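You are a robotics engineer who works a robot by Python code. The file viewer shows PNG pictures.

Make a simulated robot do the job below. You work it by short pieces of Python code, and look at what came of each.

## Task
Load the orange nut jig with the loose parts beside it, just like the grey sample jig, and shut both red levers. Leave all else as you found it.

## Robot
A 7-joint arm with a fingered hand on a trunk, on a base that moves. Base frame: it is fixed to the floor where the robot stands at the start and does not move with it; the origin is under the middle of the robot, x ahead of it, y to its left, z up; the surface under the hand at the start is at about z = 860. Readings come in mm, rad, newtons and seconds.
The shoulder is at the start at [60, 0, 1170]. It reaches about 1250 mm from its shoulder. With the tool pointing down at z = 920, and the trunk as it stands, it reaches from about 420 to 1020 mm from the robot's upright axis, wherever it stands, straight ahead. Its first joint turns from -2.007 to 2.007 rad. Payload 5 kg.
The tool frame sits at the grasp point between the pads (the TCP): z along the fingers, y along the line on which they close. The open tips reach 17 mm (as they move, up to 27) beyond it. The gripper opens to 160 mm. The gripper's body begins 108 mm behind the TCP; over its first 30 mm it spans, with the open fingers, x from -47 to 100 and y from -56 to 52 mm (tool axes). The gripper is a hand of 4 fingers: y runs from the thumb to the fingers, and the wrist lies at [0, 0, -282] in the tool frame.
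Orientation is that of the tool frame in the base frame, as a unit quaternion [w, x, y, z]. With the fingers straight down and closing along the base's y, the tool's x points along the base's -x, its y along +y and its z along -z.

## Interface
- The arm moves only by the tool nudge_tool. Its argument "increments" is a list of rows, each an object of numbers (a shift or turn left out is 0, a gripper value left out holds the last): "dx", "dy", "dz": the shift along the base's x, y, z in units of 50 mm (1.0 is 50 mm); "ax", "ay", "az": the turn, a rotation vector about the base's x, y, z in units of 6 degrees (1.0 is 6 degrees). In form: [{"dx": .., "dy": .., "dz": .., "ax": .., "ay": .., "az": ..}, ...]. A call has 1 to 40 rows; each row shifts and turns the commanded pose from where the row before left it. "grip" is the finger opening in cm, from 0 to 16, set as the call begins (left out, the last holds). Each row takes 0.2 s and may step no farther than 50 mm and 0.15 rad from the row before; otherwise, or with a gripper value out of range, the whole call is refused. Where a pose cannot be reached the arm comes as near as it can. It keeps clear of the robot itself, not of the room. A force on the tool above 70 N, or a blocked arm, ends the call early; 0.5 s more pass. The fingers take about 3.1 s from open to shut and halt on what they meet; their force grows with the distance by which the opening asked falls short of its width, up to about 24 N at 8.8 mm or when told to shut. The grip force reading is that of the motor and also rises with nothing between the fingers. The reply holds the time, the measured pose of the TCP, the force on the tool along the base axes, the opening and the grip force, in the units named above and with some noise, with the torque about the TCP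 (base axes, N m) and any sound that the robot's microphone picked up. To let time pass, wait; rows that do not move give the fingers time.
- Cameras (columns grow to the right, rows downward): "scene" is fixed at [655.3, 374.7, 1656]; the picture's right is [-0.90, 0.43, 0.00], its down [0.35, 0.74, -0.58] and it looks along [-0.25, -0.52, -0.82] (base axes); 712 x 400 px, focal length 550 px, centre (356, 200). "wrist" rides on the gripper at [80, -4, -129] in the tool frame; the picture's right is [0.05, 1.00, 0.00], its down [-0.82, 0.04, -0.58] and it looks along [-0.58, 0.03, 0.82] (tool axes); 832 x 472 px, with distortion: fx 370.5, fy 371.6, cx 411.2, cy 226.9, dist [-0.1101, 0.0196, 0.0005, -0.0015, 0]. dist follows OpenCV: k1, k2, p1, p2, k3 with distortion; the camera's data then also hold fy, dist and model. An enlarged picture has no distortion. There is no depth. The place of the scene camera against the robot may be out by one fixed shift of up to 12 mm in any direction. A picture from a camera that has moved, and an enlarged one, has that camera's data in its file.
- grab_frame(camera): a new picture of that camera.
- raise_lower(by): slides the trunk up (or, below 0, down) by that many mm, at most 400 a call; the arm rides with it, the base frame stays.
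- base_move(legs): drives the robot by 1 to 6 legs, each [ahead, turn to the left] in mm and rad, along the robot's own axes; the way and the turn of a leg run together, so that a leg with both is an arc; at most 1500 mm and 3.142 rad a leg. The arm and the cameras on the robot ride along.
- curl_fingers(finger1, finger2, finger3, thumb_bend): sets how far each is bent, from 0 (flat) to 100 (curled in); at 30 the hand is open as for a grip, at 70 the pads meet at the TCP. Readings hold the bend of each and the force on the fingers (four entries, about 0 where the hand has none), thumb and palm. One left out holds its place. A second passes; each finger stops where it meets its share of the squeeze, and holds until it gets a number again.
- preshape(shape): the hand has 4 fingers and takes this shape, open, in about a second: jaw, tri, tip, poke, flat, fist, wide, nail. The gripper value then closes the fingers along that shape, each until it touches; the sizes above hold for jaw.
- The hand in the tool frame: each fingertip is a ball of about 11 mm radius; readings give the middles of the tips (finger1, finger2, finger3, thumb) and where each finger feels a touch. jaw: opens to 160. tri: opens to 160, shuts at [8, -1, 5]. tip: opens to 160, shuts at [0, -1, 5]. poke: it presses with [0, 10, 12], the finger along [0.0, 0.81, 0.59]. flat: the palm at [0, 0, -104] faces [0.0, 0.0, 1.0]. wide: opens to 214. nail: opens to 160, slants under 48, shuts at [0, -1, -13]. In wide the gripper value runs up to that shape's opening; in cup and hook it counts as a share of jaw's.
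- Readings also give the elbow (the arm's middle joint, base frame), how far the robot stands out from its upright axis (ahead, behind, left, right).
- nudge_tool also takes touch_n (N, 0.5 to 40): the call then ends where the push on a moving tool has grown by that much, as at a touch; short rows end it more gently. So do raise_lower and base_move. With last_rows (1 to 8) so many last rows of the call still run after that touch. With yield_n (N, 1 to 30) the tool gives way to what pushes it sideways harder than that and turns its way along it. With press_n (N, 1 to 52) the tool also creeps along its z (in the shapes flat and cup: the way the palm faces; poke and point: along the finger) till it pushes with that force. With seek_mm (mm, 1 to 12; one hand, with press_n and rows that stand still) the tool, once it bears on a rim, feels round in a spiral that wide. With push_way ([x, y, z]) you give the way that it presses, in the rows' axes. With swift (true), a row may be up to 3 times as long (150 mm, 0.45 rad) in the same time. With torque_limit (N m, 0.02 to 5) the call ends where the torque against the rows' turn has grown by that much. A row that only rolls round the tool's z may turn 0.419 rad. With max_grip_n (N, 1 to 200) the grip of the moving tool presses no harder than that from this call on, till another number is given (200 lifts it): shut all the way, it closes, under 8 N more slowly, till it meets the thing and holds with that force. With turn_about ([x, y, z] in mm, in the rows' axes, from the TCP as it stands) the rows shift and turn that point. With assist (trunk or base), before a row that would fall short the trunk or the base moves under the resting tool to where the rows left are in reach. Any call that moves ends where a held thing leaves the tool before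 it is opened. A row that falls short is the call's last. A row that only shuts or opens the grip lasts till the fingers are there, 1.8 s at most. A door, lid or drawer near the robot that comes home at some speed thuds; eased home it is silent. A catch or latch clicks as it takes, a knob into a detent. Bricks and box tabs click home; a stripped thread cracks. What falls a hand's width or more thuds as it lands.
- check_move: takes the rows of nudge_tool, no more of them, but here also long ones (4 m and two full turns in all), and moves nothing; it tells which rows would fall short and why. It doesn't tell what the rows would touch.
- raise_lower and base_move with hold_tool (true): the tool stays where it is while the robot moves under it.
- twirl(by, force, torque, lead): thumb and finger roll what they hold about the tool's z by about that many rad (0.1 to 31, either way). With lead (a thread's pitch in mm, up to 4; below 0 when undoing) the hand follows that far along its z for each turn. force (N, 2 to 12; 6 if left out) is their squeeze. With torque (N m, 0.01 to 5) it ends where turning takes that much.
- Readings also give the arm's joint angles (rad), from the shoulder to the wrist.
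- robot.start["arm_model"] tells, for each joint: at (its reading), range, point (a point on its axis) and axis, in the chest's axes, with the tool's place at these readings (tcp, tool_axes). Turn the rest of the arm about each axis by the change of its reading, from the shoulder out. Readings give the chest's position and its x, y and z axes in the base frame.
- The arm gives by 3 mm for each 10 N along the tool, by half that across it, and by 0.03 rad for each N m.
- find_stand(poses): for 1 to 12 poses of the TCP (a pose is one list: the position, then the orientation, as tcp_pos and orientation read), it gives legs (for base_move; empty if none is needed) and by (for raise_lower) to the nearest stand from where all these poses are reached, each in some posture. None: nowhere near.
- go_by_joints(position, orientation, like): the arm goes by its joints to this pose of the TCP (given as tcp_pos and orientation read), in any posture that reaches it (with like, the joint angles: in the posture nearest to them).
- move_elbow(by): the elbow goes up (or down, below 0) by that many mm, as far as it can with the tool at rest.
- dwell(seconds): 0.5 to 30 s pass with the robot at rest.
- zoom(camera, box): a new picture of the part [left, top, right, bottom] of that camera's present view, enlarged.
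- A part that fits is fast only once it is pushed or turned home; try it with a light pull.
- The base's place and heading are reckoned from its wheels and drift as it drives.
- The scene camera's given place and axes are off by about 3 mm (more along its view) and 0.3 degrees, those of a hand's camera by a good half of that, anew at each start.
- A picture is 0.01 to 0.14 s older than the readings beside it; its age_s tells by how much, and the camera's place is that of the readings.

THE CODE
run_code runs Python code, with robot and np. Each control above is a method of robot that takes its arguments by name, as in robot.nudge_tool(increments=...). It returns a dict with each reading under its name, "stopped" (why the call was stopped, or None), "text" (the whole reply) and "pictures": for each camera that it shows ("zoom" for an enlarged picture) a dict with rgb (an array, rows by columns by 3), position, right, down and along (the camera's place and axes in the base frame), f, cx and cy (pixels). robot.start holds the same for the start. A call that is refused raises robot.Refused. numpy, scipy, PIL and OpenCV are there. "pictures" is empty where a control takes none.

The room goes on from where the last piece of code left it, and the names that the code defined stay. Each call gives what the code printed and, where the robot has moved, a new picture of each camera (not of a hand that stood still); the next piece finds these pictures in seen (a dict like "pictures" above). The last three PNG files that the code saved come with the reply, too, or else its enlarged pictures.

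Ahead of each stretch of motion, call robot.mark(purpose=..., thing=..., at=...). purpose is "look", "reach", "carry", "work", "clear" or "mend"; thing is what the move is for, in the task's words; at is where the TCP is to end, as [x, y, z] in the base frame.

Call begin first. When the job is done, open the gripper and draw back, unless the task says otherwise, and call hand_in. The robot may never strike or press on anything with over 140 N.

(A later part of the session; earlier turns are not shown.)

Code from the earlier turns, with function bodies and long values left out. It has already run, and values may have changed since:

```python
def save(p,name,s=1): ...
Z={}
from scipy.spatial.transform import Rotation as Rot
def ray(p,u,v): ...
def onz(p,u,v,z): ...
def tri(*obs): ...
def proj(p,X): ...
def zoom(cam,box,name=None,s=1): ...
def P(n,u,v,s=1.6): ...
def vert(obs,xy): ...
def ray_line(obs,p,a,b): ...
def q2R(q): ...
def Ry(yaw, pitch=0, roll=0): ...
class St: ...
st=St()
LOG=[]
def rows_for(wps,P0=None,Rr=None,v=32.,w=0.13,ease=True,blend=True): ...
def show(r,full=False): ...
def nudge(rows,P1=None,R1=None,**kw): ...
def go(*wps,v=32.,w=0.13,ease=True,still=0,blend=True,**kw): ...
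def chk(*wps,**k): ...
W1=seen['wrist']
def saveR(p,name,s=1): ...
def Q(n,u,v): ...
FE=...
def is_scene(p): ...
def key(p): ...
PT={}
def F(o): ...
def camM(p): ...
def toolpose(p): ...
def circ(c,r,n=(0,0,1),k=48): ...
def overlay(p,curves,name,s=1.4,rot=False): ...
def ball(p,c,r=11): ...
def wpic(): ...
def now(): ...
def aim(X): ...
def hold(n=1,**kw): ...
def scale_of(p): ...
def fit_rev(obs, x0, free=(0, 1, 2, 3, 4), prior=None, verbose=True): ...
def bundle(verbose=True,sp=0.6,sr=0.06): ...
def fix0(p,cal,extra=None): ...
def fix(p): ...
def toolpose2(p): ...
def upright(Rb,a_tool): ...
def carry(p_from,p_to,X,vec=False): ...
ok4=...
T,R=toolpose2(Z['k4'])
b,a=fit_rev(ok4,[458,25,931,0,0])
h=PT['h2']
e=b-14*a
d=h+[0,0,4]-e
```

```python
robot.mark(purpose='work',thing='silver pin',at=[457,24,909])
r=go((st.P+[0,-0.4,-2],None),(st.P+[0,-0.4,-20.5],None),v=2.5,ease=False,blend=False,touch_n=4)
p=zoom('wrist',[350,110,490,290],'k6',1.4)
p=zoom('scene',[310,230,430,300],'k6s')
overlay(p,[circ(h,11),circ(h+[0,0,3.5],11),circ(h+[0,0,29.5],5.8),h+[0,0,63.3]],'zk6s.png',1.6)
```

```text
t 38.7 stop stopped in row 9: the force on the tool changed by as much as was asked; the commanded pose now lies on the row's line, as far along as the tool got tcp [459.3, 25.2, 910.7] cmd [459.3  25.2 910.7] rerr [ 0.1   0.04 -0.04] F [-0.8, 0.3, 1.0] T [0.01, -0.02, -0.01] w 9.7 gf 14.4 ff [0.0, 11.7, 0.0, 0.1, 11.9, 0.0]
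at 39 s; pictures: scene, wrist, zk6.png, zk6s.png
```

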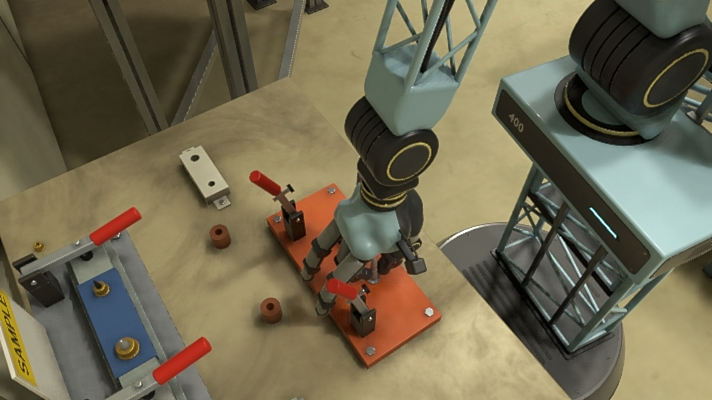

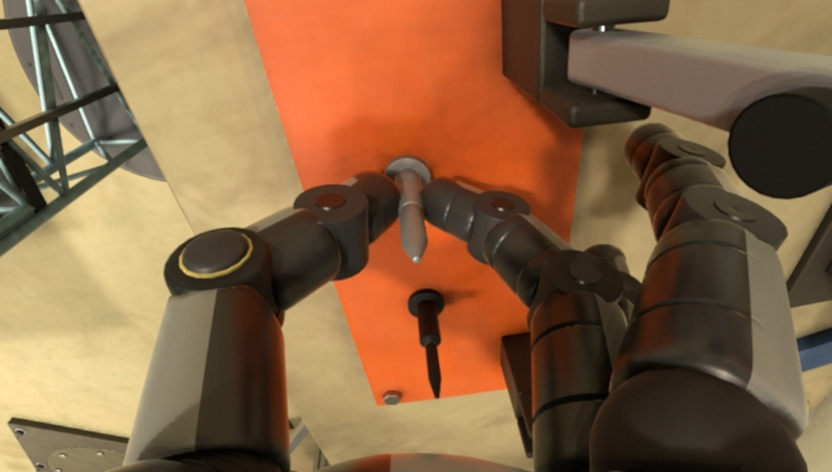

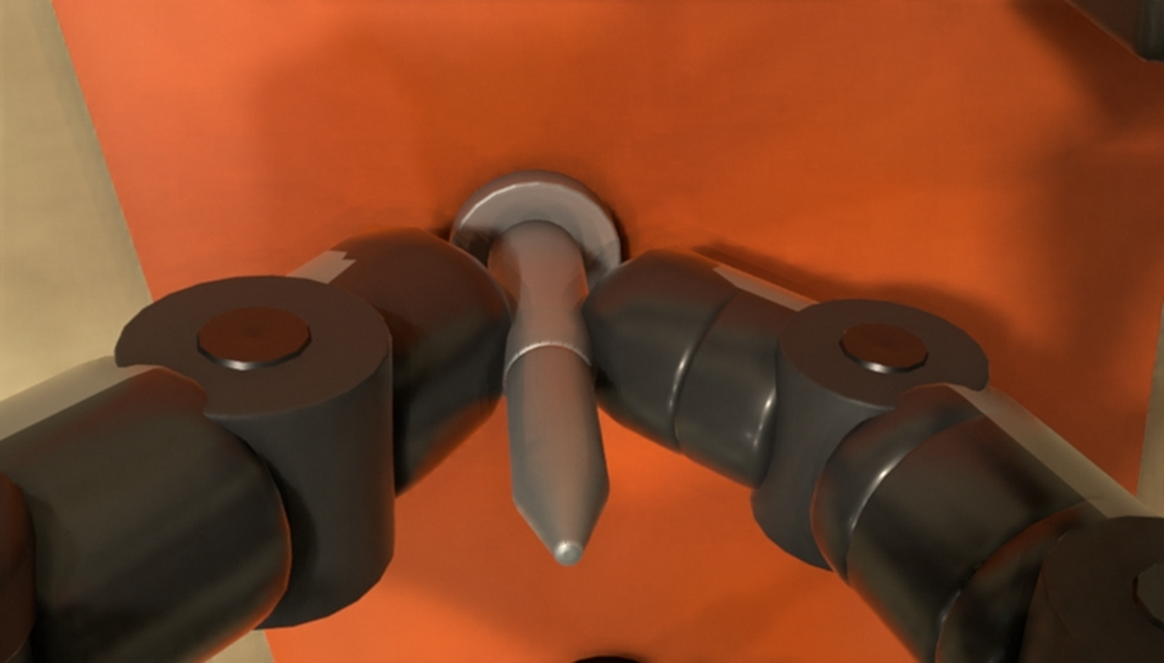

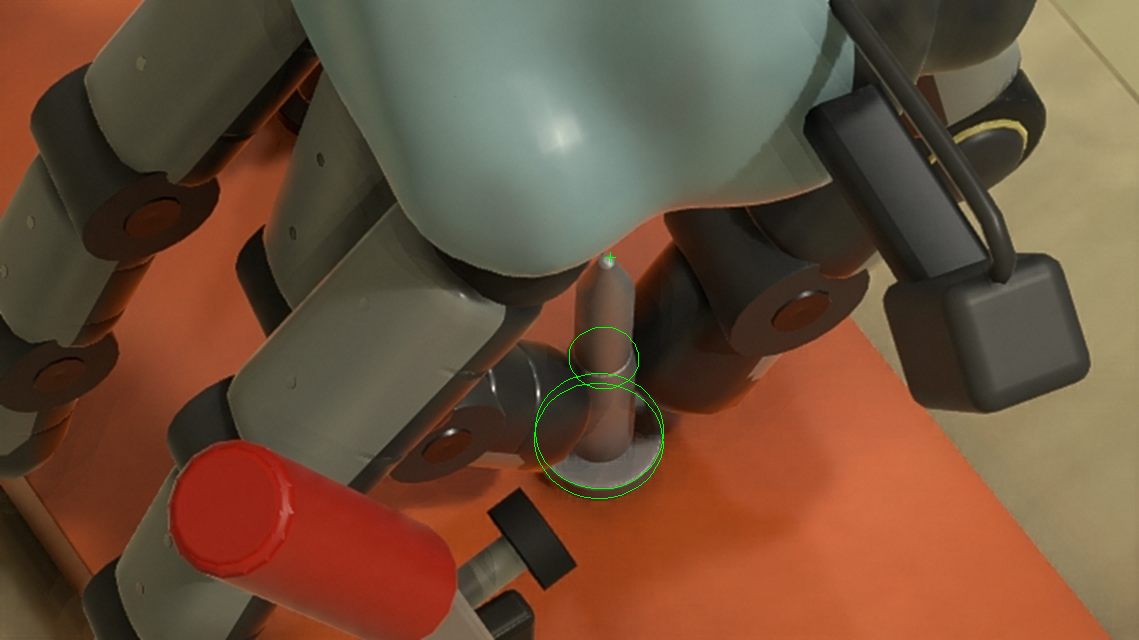

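```python
st.P=np.array([457.87,23.83,911.0])
def nudge(rows,P1=None,R1=None,**kw):
    P0=st.P.copy(); R0_=st.R
    r=robot.nudge_tool(increments=rows,**kw); st.last=r; LOG.append(r)
    if 'press_n' in kw or 'yield_n' in kw or P1 is None:
        st.P=np.array(r['tcp_pos'],float); st.R=q2R(r['orientation']) if 'yield_n' in kw else (R1 or st.R)
    elif r['stopped']:
        m=np.array(r['tcp_pos']); best=None; X=P0; R=R0_
        for row in rows:
            d=50*np.array([row.get(k,0) for k in('dx','dy','dz')]); w=np.radians(6*np.array([row.get(k,0) for k in('ax','ay','az')]))
            for t in np.linspace(0,1,21):
                Y=X+t*d; e=np.linalg.norm(Y-m)
                if best is None or e<best[0]: best=(e,Y,Rot.from_rotvec(t*w)*R)
            X=X+d; R=Rot.from_rotvec(w)*R
        st.P,st.R=best[1],best[2]
    else: st.P=P1; st.R=R1
    show(r); 
    if 'sound' in r: print('sound',r['sound'])
    return r
for n,pts in dict(sp1=[(118,272),(183,282),(74,262),(228,290)],sp2=[(979,155),(1053,138),(931,165),(1102,122)]).items():
    c=PT[n]; print(n,c,[round(float(np.linalg.norm(onz(*F(Q('w1e',u,v)),c[2])-c)),2) for u,v in pts])
for n,pts in dict(sp1=[(345,95),(389,95),(316,98),(418,93)],sp2=[(631,510),(677,510),(599,512),(710,508)]).items():
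    c=PT[n]; print(n,c,[round(float(np.linalg.norm(onz(*F(P('sp',u,v)),c[2])-c)),2) for u,v in pts])
c1=tri(F((Z['e'],430,149)),F((W1,378,235)))
c1b=tri(F((Z['e'],440,131)),F((W1,378,221)))
print(c1,c1b)
z=c1[0][2]
print([onz(*F((Z['d'],u,v)),z) for u,v in ((39,139),(400,103),(700,70))])
print([onz(*F((Z['d'],u,v)),866) for u,v in ((134,66),(560,19))], onz(*F((Z['d'],100,388)),z))
print('sample lever ends',tri(F((Z['d'],125,125)),F(Q('w1a',213,377)),F(P('s3',417,70))),tri(F((Z['d'],744,57)),F(P('s1',997,276))))
print('lever2 top',onz(*F(P('cl2',431,165)),PT['lev1'][2]),PT['lev1'])
```

```text
sp1 [ 651.66 -152.7   891.51] [6.12, 6.41, 14.54, 15.15]
sp2 [620.43   6.51 891.75] [6.41, 6.44, 14.87, 14.78]
sp1 [ 651.66 -152.7   891.51] [6.58, 6.28, 14.92, 14.68]
sp2 [620.43   6.51 891.75] [6.44, 5.86, 14.95, 14.66]
(array([ 765.24, -122.53, 1029.71]), [0.22, 0.22]) (array([ 764.69, -123.13, 1014.57]), [0.21, 0.21])
[array([ 765.11, -121.89, 1029.71]), array([ 742.31,   31.04, 1029.71]), array([ 723.14,  151.23, 1029.71])]
[array([ 773.07, -100.18,  866.  ]), array([733.62, 155.5 , 866.  ])] [ 899.5  -103.56 1029.71]
sample lever ends (array([ 733.76,  -74.9 , 1101.67]), [0.39, 0.35, 0.44]) (array([ 703.1 ,  118.71, 1102.75]), [0.05, 0.05])
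lever2 top [ 552.52   96.04 1065.36] [ 582.23  -98.13 1065.36]
at 39 s; pictures: none, as the robot has not moved
```

```python
robot.mark(purpose='clear',thing='silver pin',at=[458,22,975])
r=hold(1,grip=4.8)
robot.mark(purpose='reach',thing='brown spacer',at=[620,7,888])
Rs=upright(Ry(-88),np.array([0,0.026,-1])/np.linalg.norm([0,0.026,-1]))
c=PT['sp2']
path=[(st.P+[0,0,58],None),([490,8,982],Rs),([560,4,968],Rs),([c[0]-4,c[1],940],Rs),([c[0]-0.5,c[1]-0.5,925],Rs)]
r=go(*path,v=26); print(r['fingertips'])
print(now()[0],st.err)
p=zoom('wrist',[330,80,490,240],'m1',1.4)
p=zoom('scene',[300,200,420,300],'m1s',1.6)
```

```text
t 40.4 stop None tcp [459.2, 25.2, 910.2] cmd [457.87  23.83 911.  ] rerr [ 0.1   0.04 -0.04] F [0.8, -0.2, -0.9] T [-0.06, 0.03, -0.01] w 48.7 gf 0.1 ff [0.0, 0.0, 0.0, 0.0, 0.0, 0.1]
t 43.3 stop None tcp [620.4, 8.2, 923.3] cmd [619.93   6.01 925.  ] rerr [-0.03  0.03 -0.06] F [-0.7, -0.1, -0.3] T [0.01, -0.01, -0.03] w 48.5 gf 0.1 ff [0.0, 0.0, 0.0, 0.0, 0.0, 0.0]
[[30.8, 125.3, -14.5], [-0.3, 34.5, 6.1], [-29.6, 125.6, -14.7], [-0.1, -36.2, 4.4]]
[619.31   8.15 923.25] [-0.63  2.14 -1.75]
at 43 s; pictures: scene, wrist, zm1.png, zm1s.png
```

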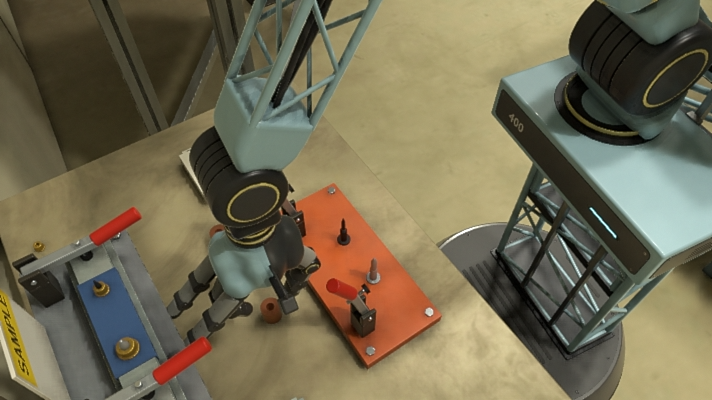

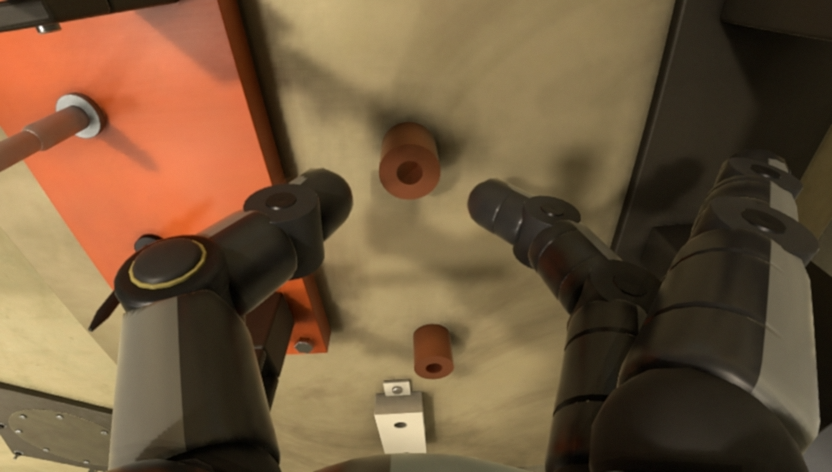

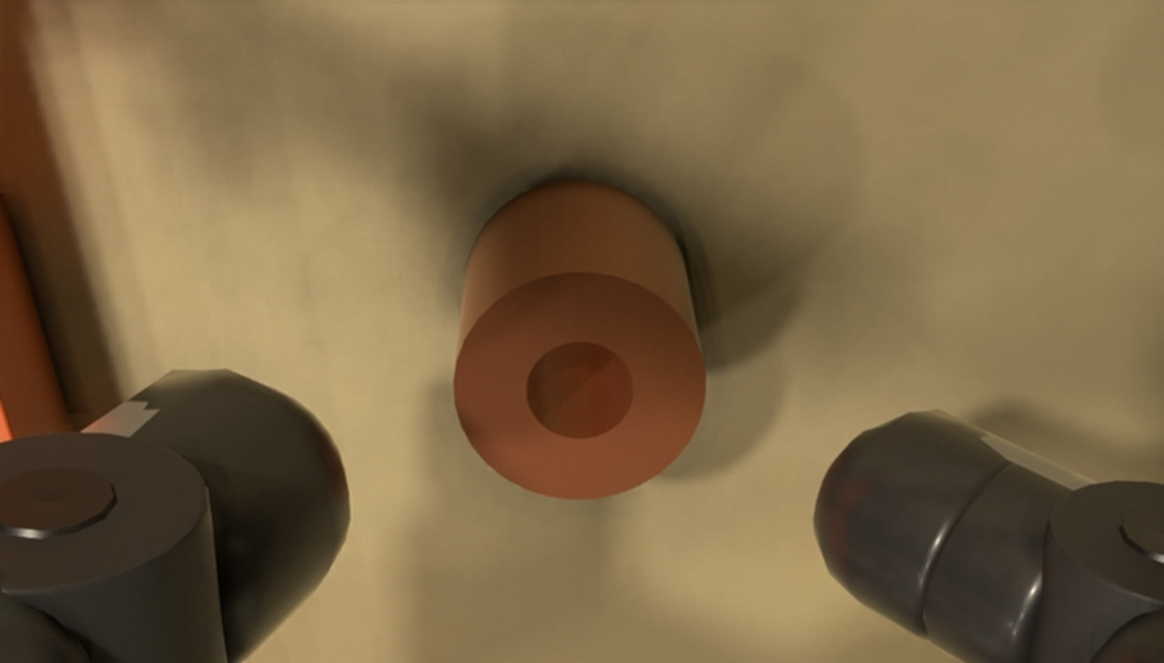

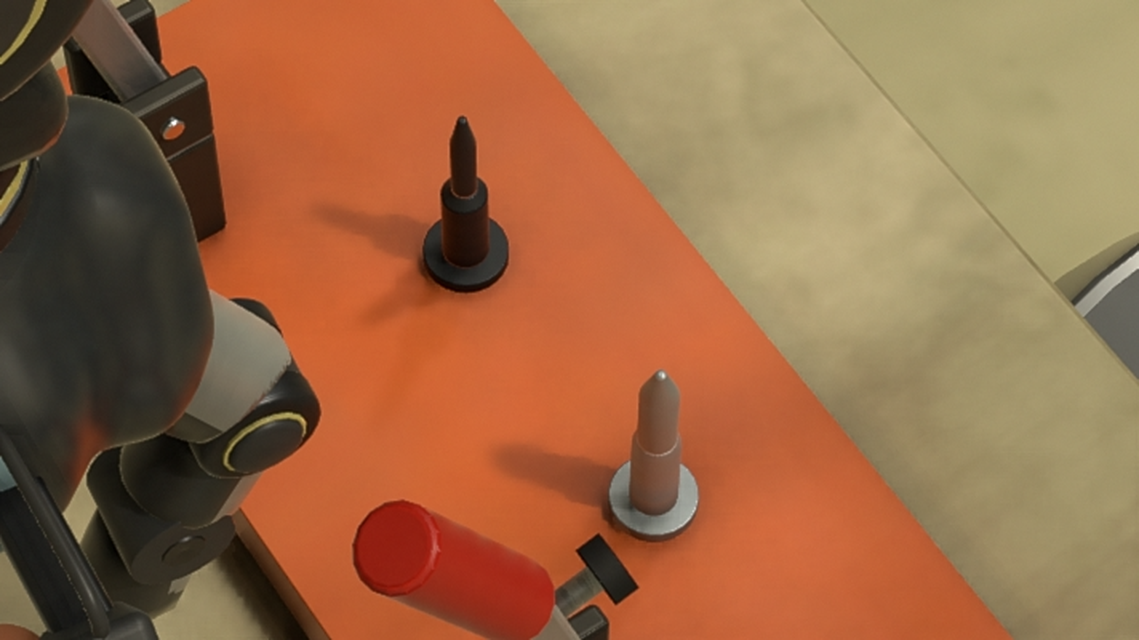

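```python
p=zoom('wrist',[280,310,470,450],'m1b',1.4)
p=zoom('wrist',[60,270,180,350],'m1c',1.4)
p=zoom('wrist',[0,70,150,190],'m1d',1.4)
```

```text
at 43 s; pictures: zm1b.png, zm1c.png, zm1d.png
```

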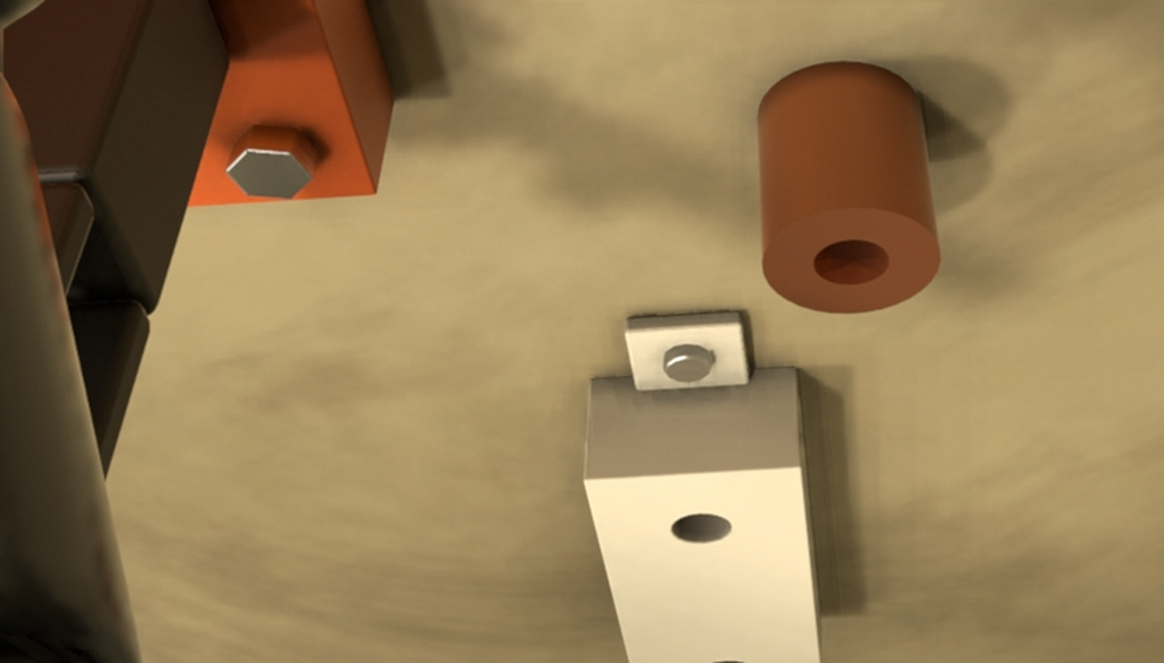

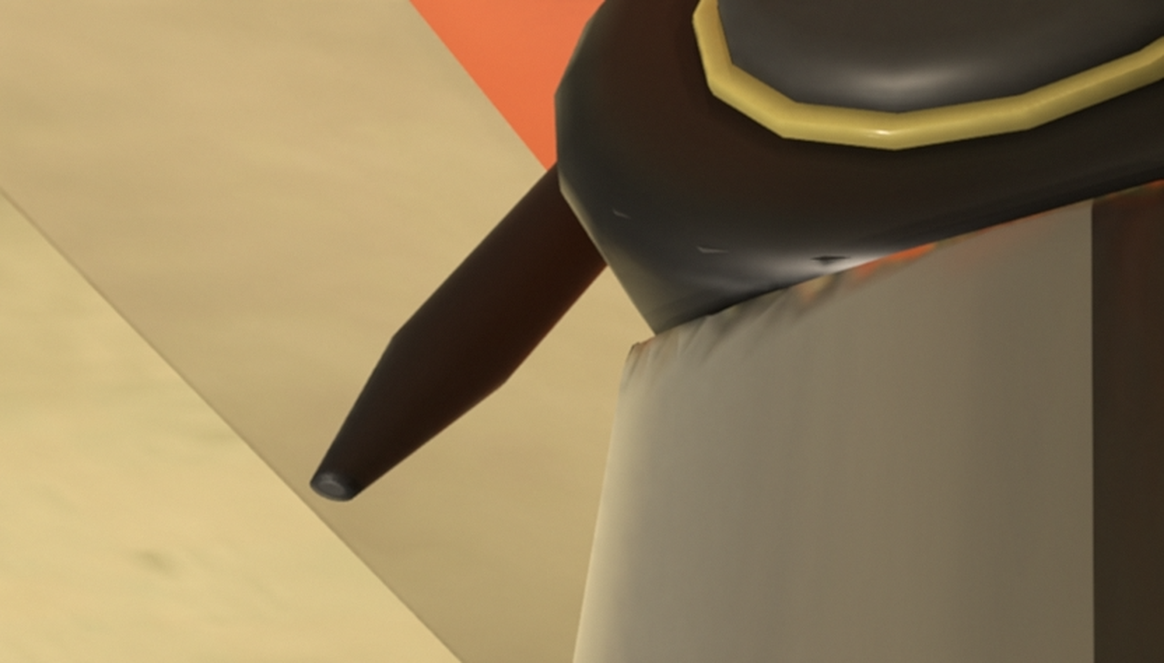

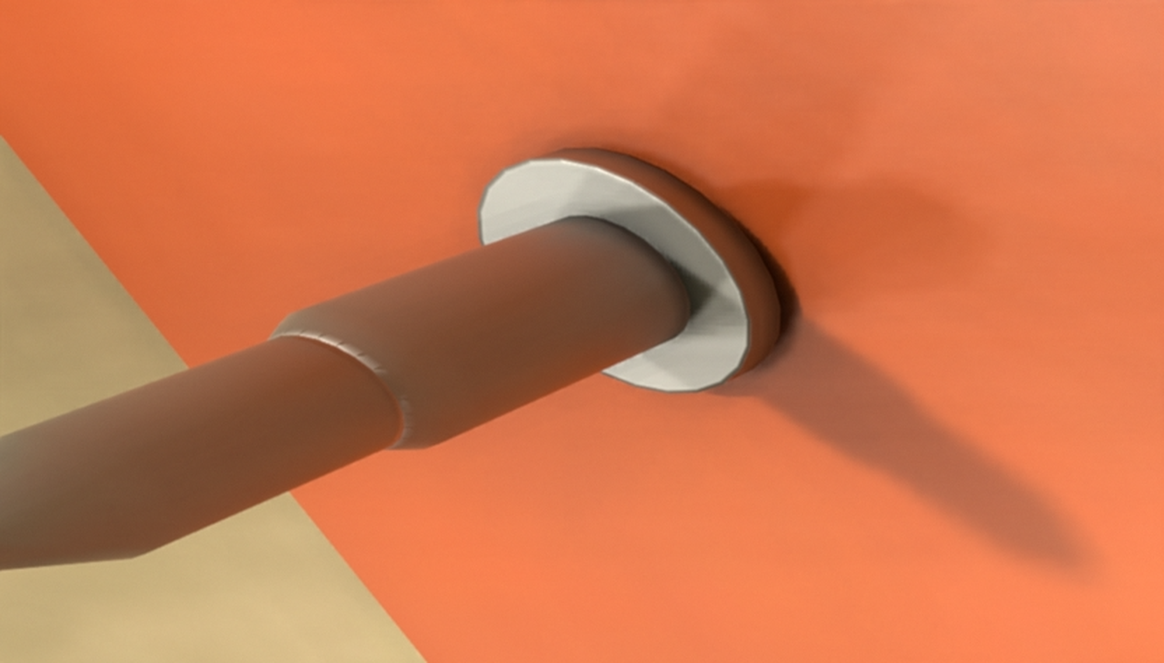

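```python
FE['jb']+= [Q('m1c',332,487),P('m1s',462,119)]
FE['sp2'].append(Q('m1',580,390.5)); FE['sp1'].append(Q('m1b',851,262))
FE['hold4'].append(Q('m1b',585,480));FE['hold1'].append(Q('m1b',801,467));FE['tabb'].append(Q('m1b',688,367))
FE['jc2']=[Q('m1b',377,193),P('cl1',366,415),P('k1s',47,343)]
FE['jbolt2']=[Q('m1b',269,174),P('cl1',443,414),P('k1s',123,344)]
FE['scol']=[Q('m1d',614,277),P('m1s',654,493)]
for k in ('heldtip1','heldtip2','blc3','sblue2','sblue1'): FE.pop(k)
bundle(['jb','sp1','sp2','scol','h1','h2','jc2','hold1b'])
c=PT['sp2']
fit_rev([('circ',Z['m1'],454,385,0,14.85),('circ',Z['m1'],706,385,0,14.85),('circ',Z['m1'],580,499,0,14.85),('circ',Z['m1'],580,271,0,14.85)],[*c,0,0],free=(0,1))
print(vert(F(Q('m1',577,180)),c+14.85*np.array([-0.035,1,0])))
T,R=toolpose2(Z['m1'])
g=np.array([c[0],c[1],882])-R.apply([-0.2,0.2,5]); d=g-T; print(T,g,d)
r=go((st.P+[d[0],d[1],d[2]*0.5],None),(st.P+d,None),v=16)
p=zoom('wrist',[330,130,490,260],'m2',1.4)
```

```text
wrist [ 0.76  0.05  0.69 -0.05 -0.11  0.11] [0.57 1.09 1.25 0.07 0.08 0.08] scene [ 0.3   0.51  5.85  0.06  0.06 -0.23] [1.43 1.94 1.82 0.1  0.09 0.09]
sp1 [ 651.42 -152.55  891.69] [0.58 0.63 1.64] [0.5, 0.9, 0.1]
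sp2 [620.26   6.41 892.01] [0.54 0.55 1.68] [1.3, 0.1, 0.4]
hold1b [ 651.71 -234.68  862.63] [0.62 0.67 1.78] [1.0, 0.4, 0.7]
h1 [471.08 -58.51 881.47] [0.61 0.84 2.1 ] [0.2, 0.3, 0.3]
h2 [458.11  24.16 880.94] [0.68 0.93 2.27] [0.8, 1.0, 0.6]
jb [471.07 -58.34 944.41] [0.65 0.73 1.62] [0.6, 0.8, 0.1, 0.4]
jc2 [ 571.29 -151.93  881.46] [0.6  1.11 1.83] [0.6, 0.2, 0.8]
scol [458.4   24.44 885.35] [0.99 0.76 1.92] [0.1, 0.0]
fit [620.23   6.36 892.01   0.     0.  ] res [0.03 0.03 0.08 0.08]
[619.27  21.19 862.22]
[619.09   8.35 923.49] [619.93   6.59 886.99] [  0.84  -1.76 -36.5 ]
t 44.7 stop None tcp [621.5, 6.7, 885.5] cmd [620.78   4.25 888.5 ] rerr [-0.03  0.03 -0.06] F [-0.1, 0.3, 0.2] T [-0.03, -0.03, 0.0] w 48.5 gf 0.0 ff [0.0, 0.1, 0.1, 0.0, 0.0, 0.1]
at 45 s; pictures: scene, wrist, zm2.png
```

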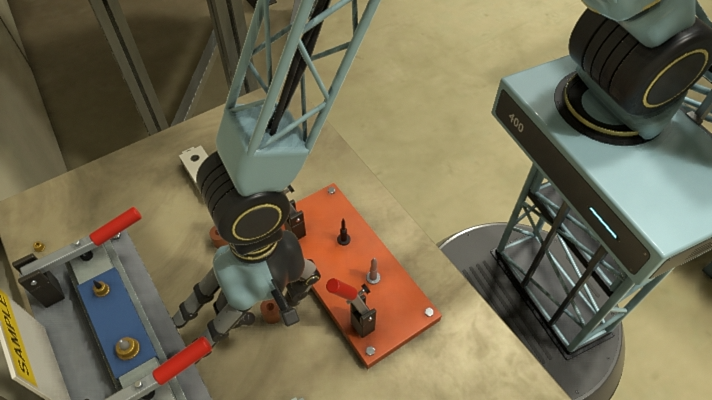

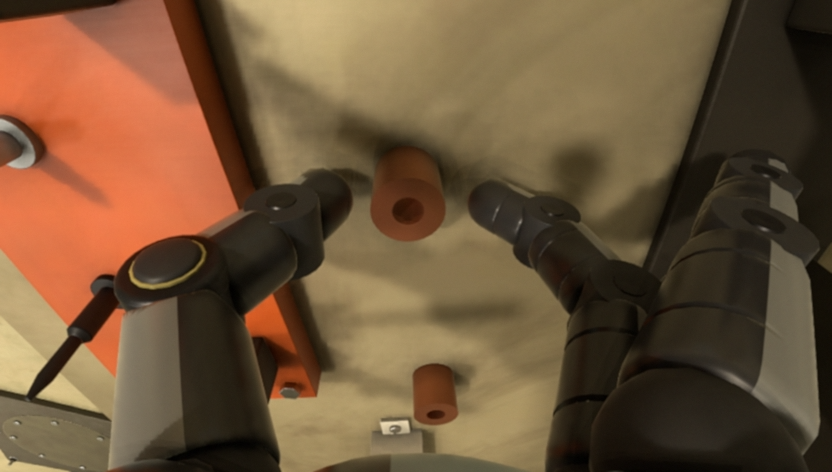

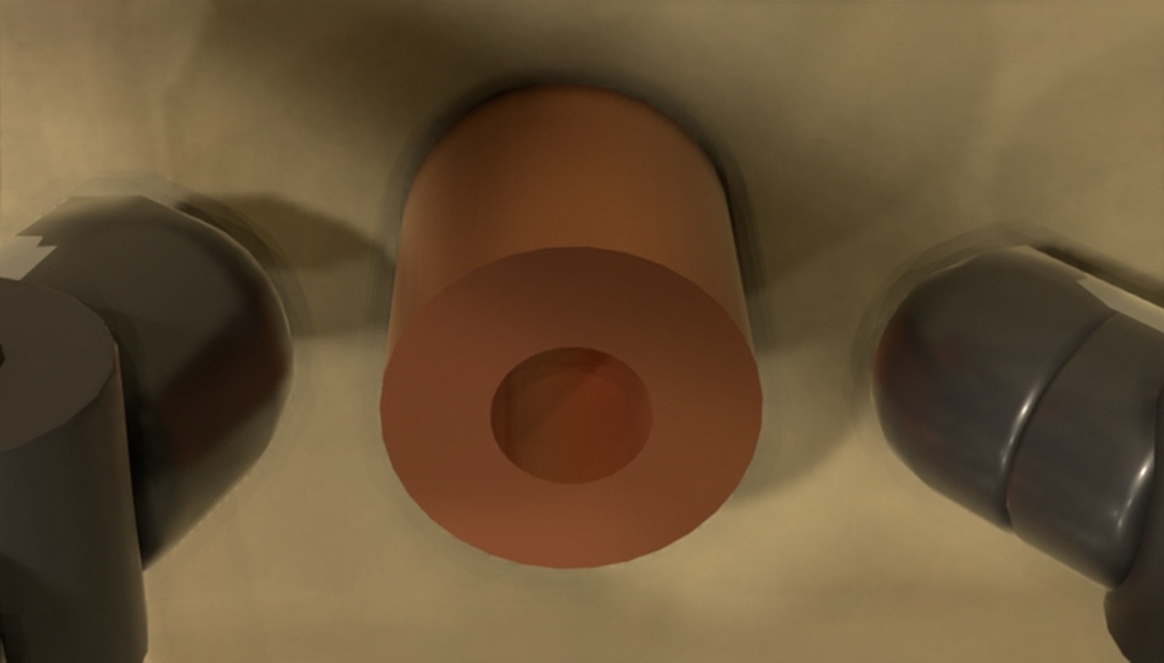

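```python
r=hold(1,grip=0,max_grip_n=12); print(r['fingertips'],r['touch'])
p=zoom('wrist',[330,130,490,260],'m3',1.4)
robot.mark(purpose='carry',thing='brown spacer',at=[458,24,910])
JS=np.array([458.3,24.3,881.5]); JB=np.array([471.1,-58.4,881.5])
Rs2=upright(Ry(-91.5),np.array([0,0.026,-1])/np.linalg.norm([0,0.026,-1]))
path=[(st.P+[0,0,35],None),([600,5,955],None),([560,4,985],None),([490,14,995],Rs2),([458,23,988],Rs2)]
r=go(*path,v=24); print(r['fingertips'],r['touch'])
print(now()[0],st.err)
p=zoom('wrist',[330,90,490,260],'m4',1.4)
p=zoom('scene',[310,200,430,300],'m4s',1.6)
```

```text
t 46.6 stop None tcp [621.4, 6.6, 885.4] cmd [620.78   4.25 888.5 ] rerr [-0.02 -0.13 -0.06] F [-0.9, -0.1, 0.0] T [0.0, 0.02, 0.01] w 25.9 gf 11.7 ff [0.1, 10.0, 0.0, 0.1, 10.1, 0.1]
[[30.4, 112.1, -5.3], [-0.8, 21.4, 6.7], [-30.2, 111.6, -4.8], [-0.1, -26.3, 3.0]] [None, [-0.1, 13.8, 5.8], None, [-1.0, -16.1, 4.0]]
t 49.4 stop None tcp [456.4, 23.8, 986.7] cmd [458.  23. 988.] rerr [-0.06 -0.05  0.04] F [-0.4, -0.4, -0.9] T [0.02, -0.04, 0.0] w 25.5 gf 12.0 ff [0.0, 10.1, 0.1, 0.0, 9.9, 0.1]
[[29.3, 94.6, 3.5], [-0.8, 21.4, 6.7], [-30.6, 94.9, 4.0], [-0.1, -26.3, 3.0]] [None, [-0.4, 13.7, 5.7], None, [-1.3, -16.6, 3.9]]
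[457.35  24.2  986.82] [-0.65  1.2  -1.18]
at 49 s; pictures: scene, wrist, zm3.png, zm4.png, zm4s.png
```

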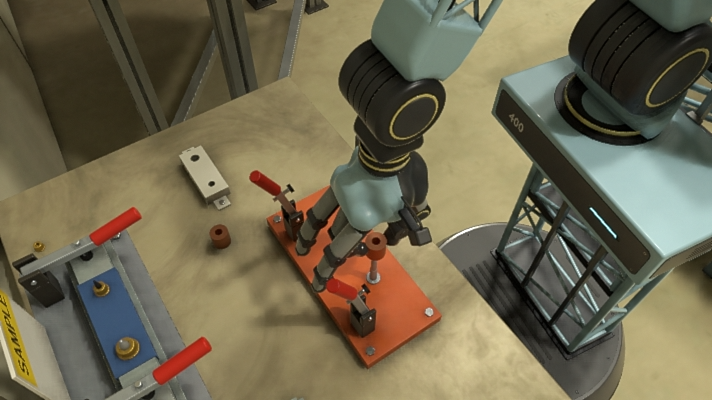

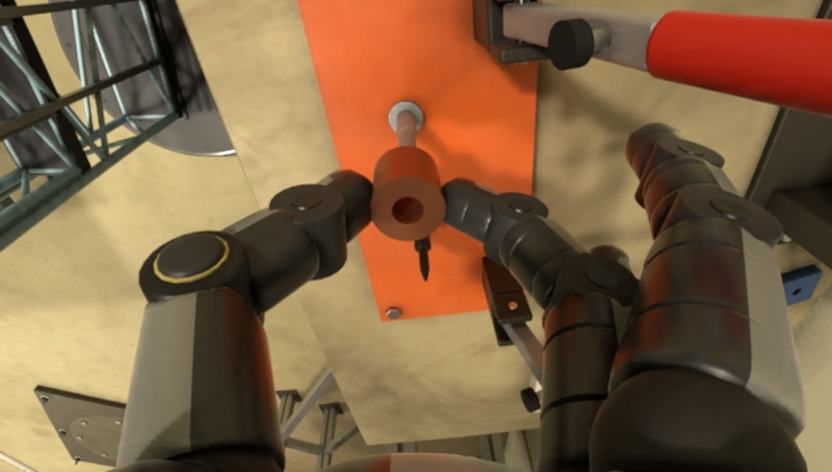

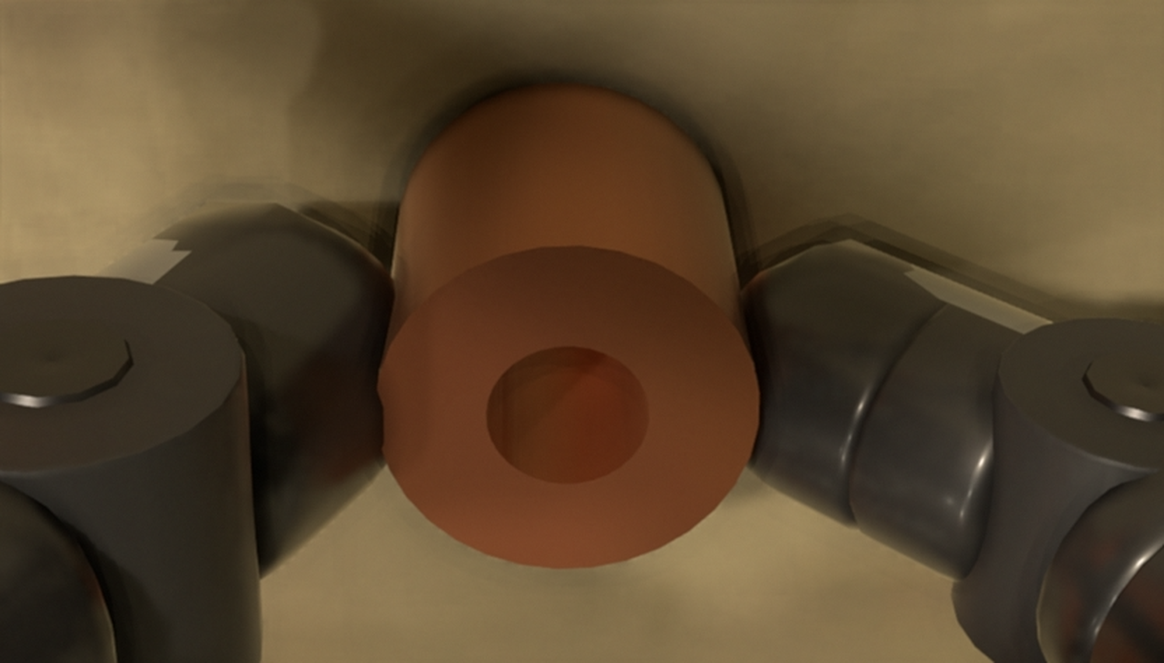

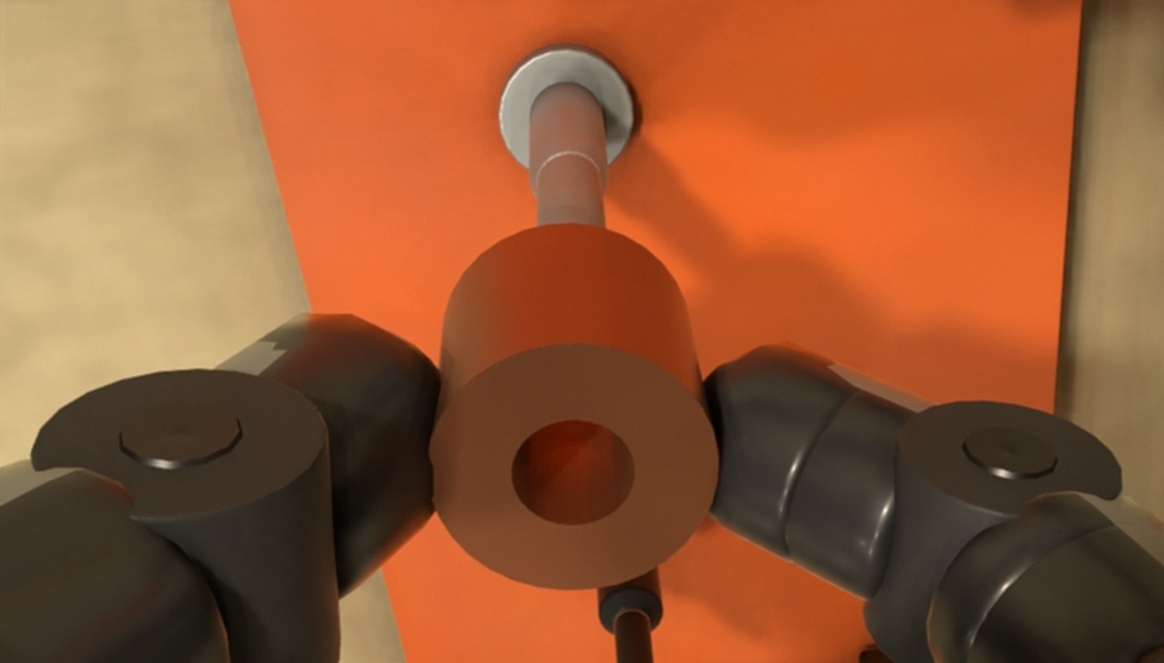

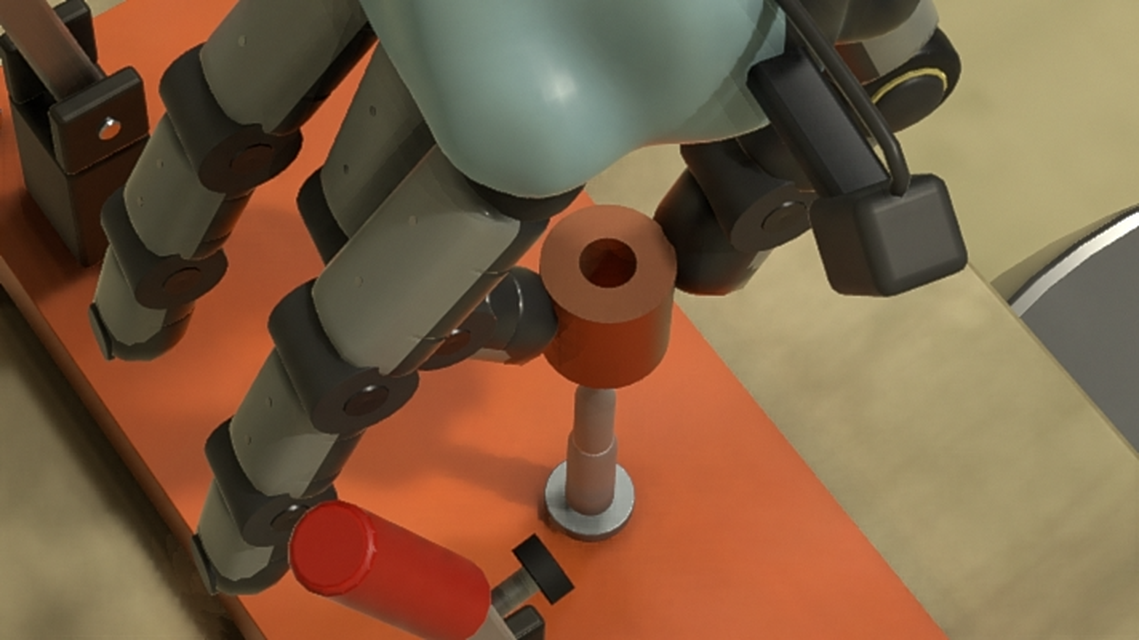

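```python
cc,_=fit_rev([('circ',Z['m4'],500,115,0,11),('circ',Z['m4'],633,117,0,11),('circ',Z['m4'],567,52,0,11),('circ',Z['m4'],527,166,0,11)],[*PT['scol'],0,0],free=(0,1))
print('collar in this view',cc, 'map',PT['scol'])
# spacer on table in view m2, carried to m4
om2=[('circ',Z['m3'],378,405,0,14.85),('circ',Z['m3'],759,412,0,14.85),('circ',Z['m3'],567,568,0,14.85),('circ',Z['m3'],567,246,0,14.85),('circ',Z['m3'],565,83,-29.8,14.85)]
c3,a3=fit_rev(om2,[*PT['sp2'],0,0],free=(0,1))
om4=[('circ',Z['m4'],719,467,0,14.85),('circ',Z['m4'],431,465,0,14.85),('circ',Z['m4'],573,589,0,14.85),('circ',Z['m4'],573,344,0,14.85),('circ',Z['m4'],570,222,-29.8,14.85),('pt',Z['m4'],573.5,472.5,0,0),('cyl',Z['m4'],445,320,0,14.85),('cyl',Z['m4'],690,320,0,14.85)]
c4=carry(Z['m3'],Z['m4'],c3); print(c4,carry(Z['m3'],Z['m4'],a3,True))
c4,a4=fit_rev(om4,[*c4,0,0],free=(0,1,3,4))
print('bottom',c4-29.8*a4,'d',cc-(c4-29.8*a4))
cs,_=fit_rev([('pt',Z['m4s'],608,263,0,0)],[*c4,0,0],free=(0,1)); print('scene d',PT['scol']-cs)
```

```text
fit [457.9   24.74 885.35   0.     0.  ] res [ 0.04 -0.22 -0.31 -0.41]
collar in this view [457.9   24.74 885.35] map [458.4   24.44 885.35]
fit [620.54   5.89 892.01   0.     0.  ] res [-0.01 -0.01  0.08  0.02  0.07]
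[456.63  24.45 992.79] [-0. -0.  1.]
fit [456.88  24.73 992.79   0.43   0.4 ] res [-0.03 -0.17  0.01 -0.05  0.04  0.13 -0.07  0.05 -0.1  -0.11]
bottom [456.65  24.52 962.99] d [  1.25   0.22 -77.64]
fit [457.54  24.62 992.79   0.     0.  ] res [-0. -0.  0.]
scene d [   0.85   -0.18 -107.44]
at 49 s; pictures: none, as the robot has not moved
```

```python
robot.mark(purpose='work',thing='brown spacer',at=[458,24,910])
r=go((st.P+[0.7,0,-8],None),(st.P+[0.7,0,-79.5],None),v=5,ease=False,blend=False,touch_n=4)
p=zoom('wrist',[330,90,490,290],'m5',1.4)
p=zoom('scene',[310,230,430,300],'m5s')
overlay(p,[circ(JS+[0,0,3.7],14.85),circ(JS+[0,0,33.5],14.85),JS+[0,0,63]],'zm5s.png',1.6)
```

```text
t 53.4 stop stopped in row 16: the force on the tool changed by as much as was asked; the commanded pose now lies on the row's line, as far along as the tool got tcp [458.2, 24.3, 910.7] cmd [458.7   23.   910.74] rerr [-0.06 -0.05 -0.12] F [0.4, -1.2, -0.4] T [0.04, -0.01, 0.01] w 25.5 gf 12.2 ff [0.0, 10.4, 0.0, 0.0, 10.4, 0.0]
at 53 s; pictures: scene, wrist, zm5.png, zm5s.png
```

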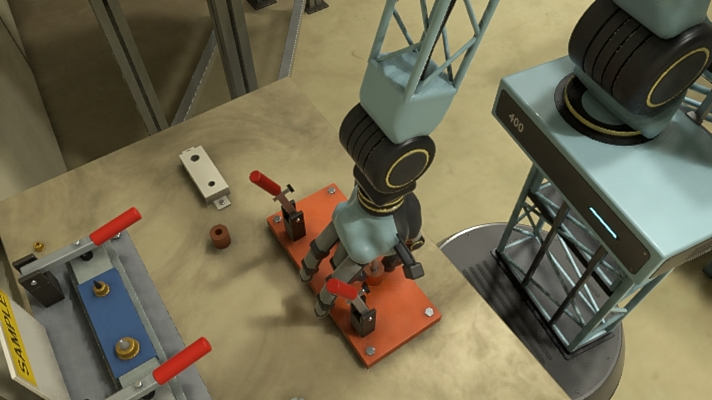

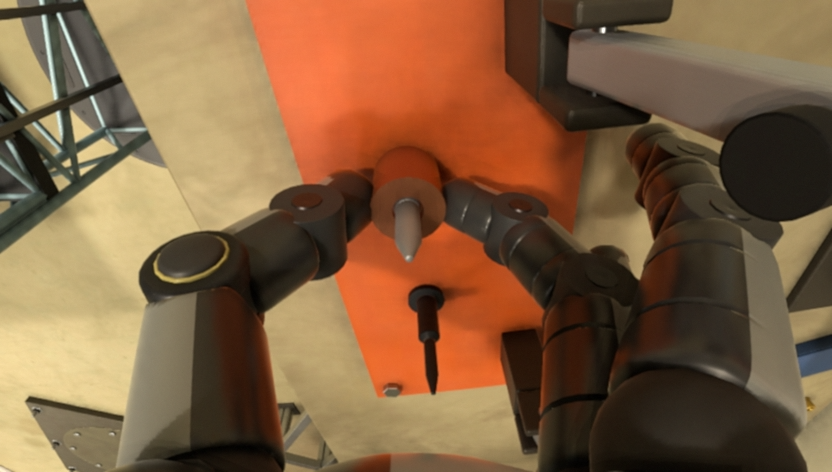

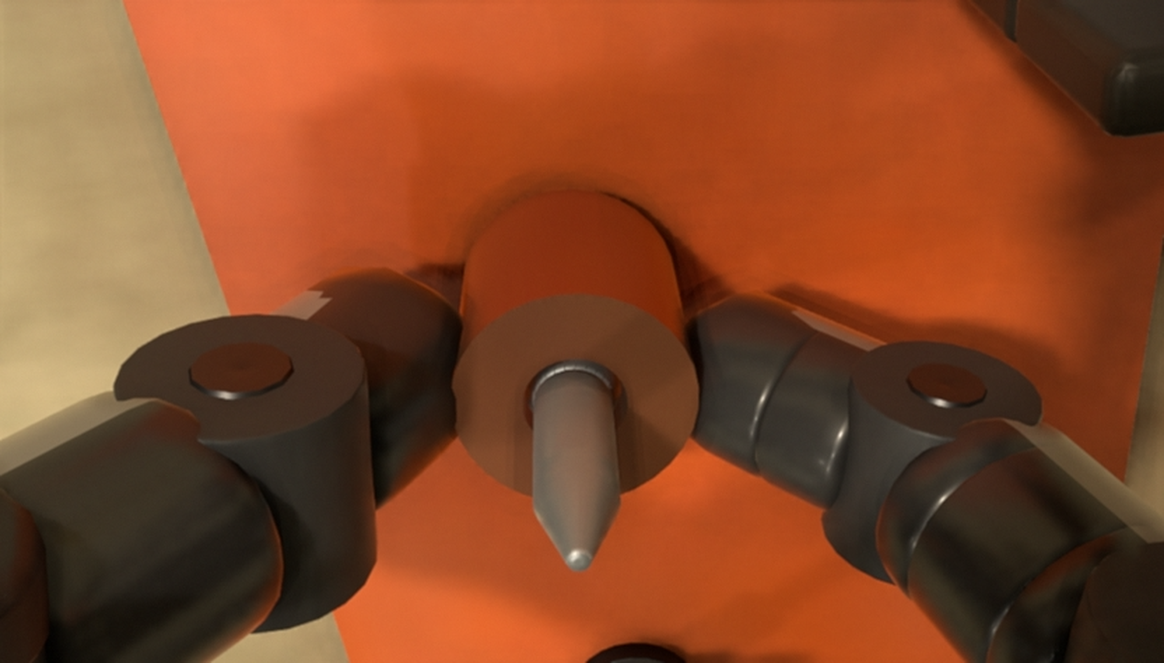

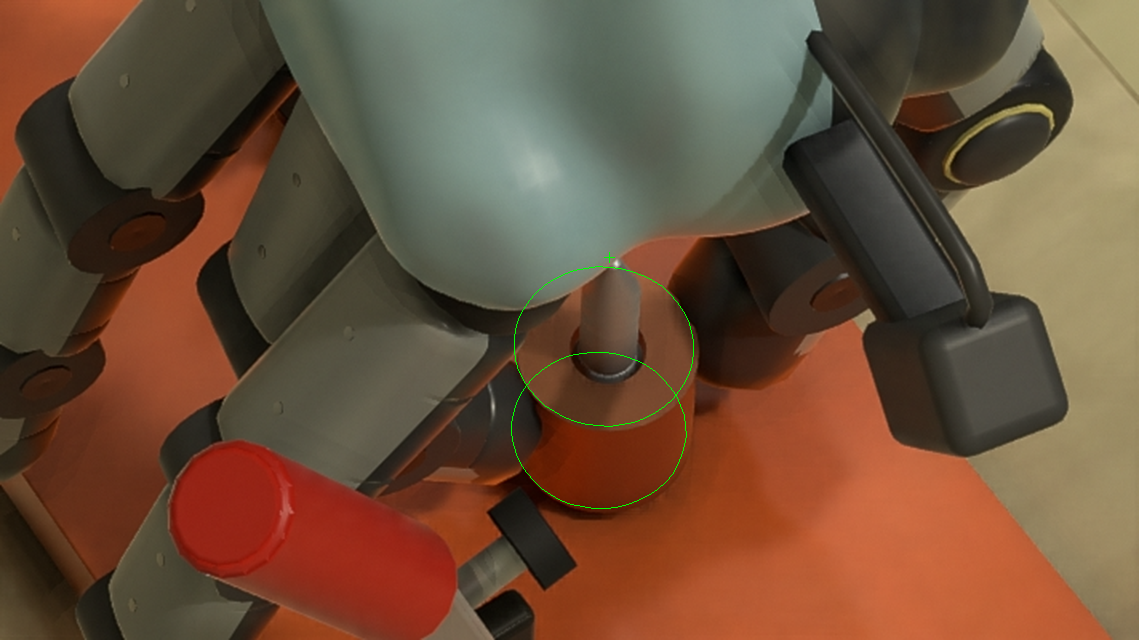

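```python
robot.mark(purpose='clear',thing='brown spacer',at=[458,22,975])
r=hold(1,grip=4.8)
robot.mark(purpose='reach',thing='second brown spacer',at=[651,-153,888])
at=np.array([0,0.026,-1])/np.linalg.norm([0,0.026,-1])
Rs=upright(Ry(-98),at); c=PT['sp1']
path=[(st.P+[0,0,60],None),([465,0,1085],None),([515,-120,1108],Rs),([600,-195,1070],Rs),([645,-185,975],Rs),([c[0],c[1]-8,935],Rs),([c[0],c[1]-1.5,925],Rs)]
r=go(*path); print(r['fingertips'])
print(now()[0],st.err)
p=zoom('wrist',[330,80,490,240],'n1',1.4)
p=zoom('scene',[300,200,420,300],'n1s',1.6)
p=zoom('wrist',[340,230,480,400],'n1b',1.4)
```

```text
t 55.1 stop None tcp [458.3, 24.4, 910.6] cmd [458.7   23.   910.74] rerr [-0.06 -0.05  0.04] F [0.4, 0.6, 0.0] T [0.04, -0.04, -0.02] w 48.7 gf 0.1 ff [0.0, 0.0, 0.0, 0.1, 0.1, 0.1]
t 59.8 stop None tcp [652.0, -155.8, 924.8] cmd [ 651.42 -154.05  925.  ] rerr [0.19 0.1  0.14] F [-0.4, 0.9, 0.4] T [0.02, 0.0, -0.02] w 49.0 gf 0.0 ff [0.0, 0.0, 0.0, 0.0, 0.0, 0.0]
[[30.4, 124.2, -14.5], [-0.6, 34.1, 6.1], [-29.4, 125.0, -14.4], [-0.3, -37.3, 3.7]]
[ 650.47 -154.3   924.68] [-0.95 -0.25 -0.32]
at 60 s; pictures: scene, wrist, zn1.png, zn1s.png, zn1b.png
```

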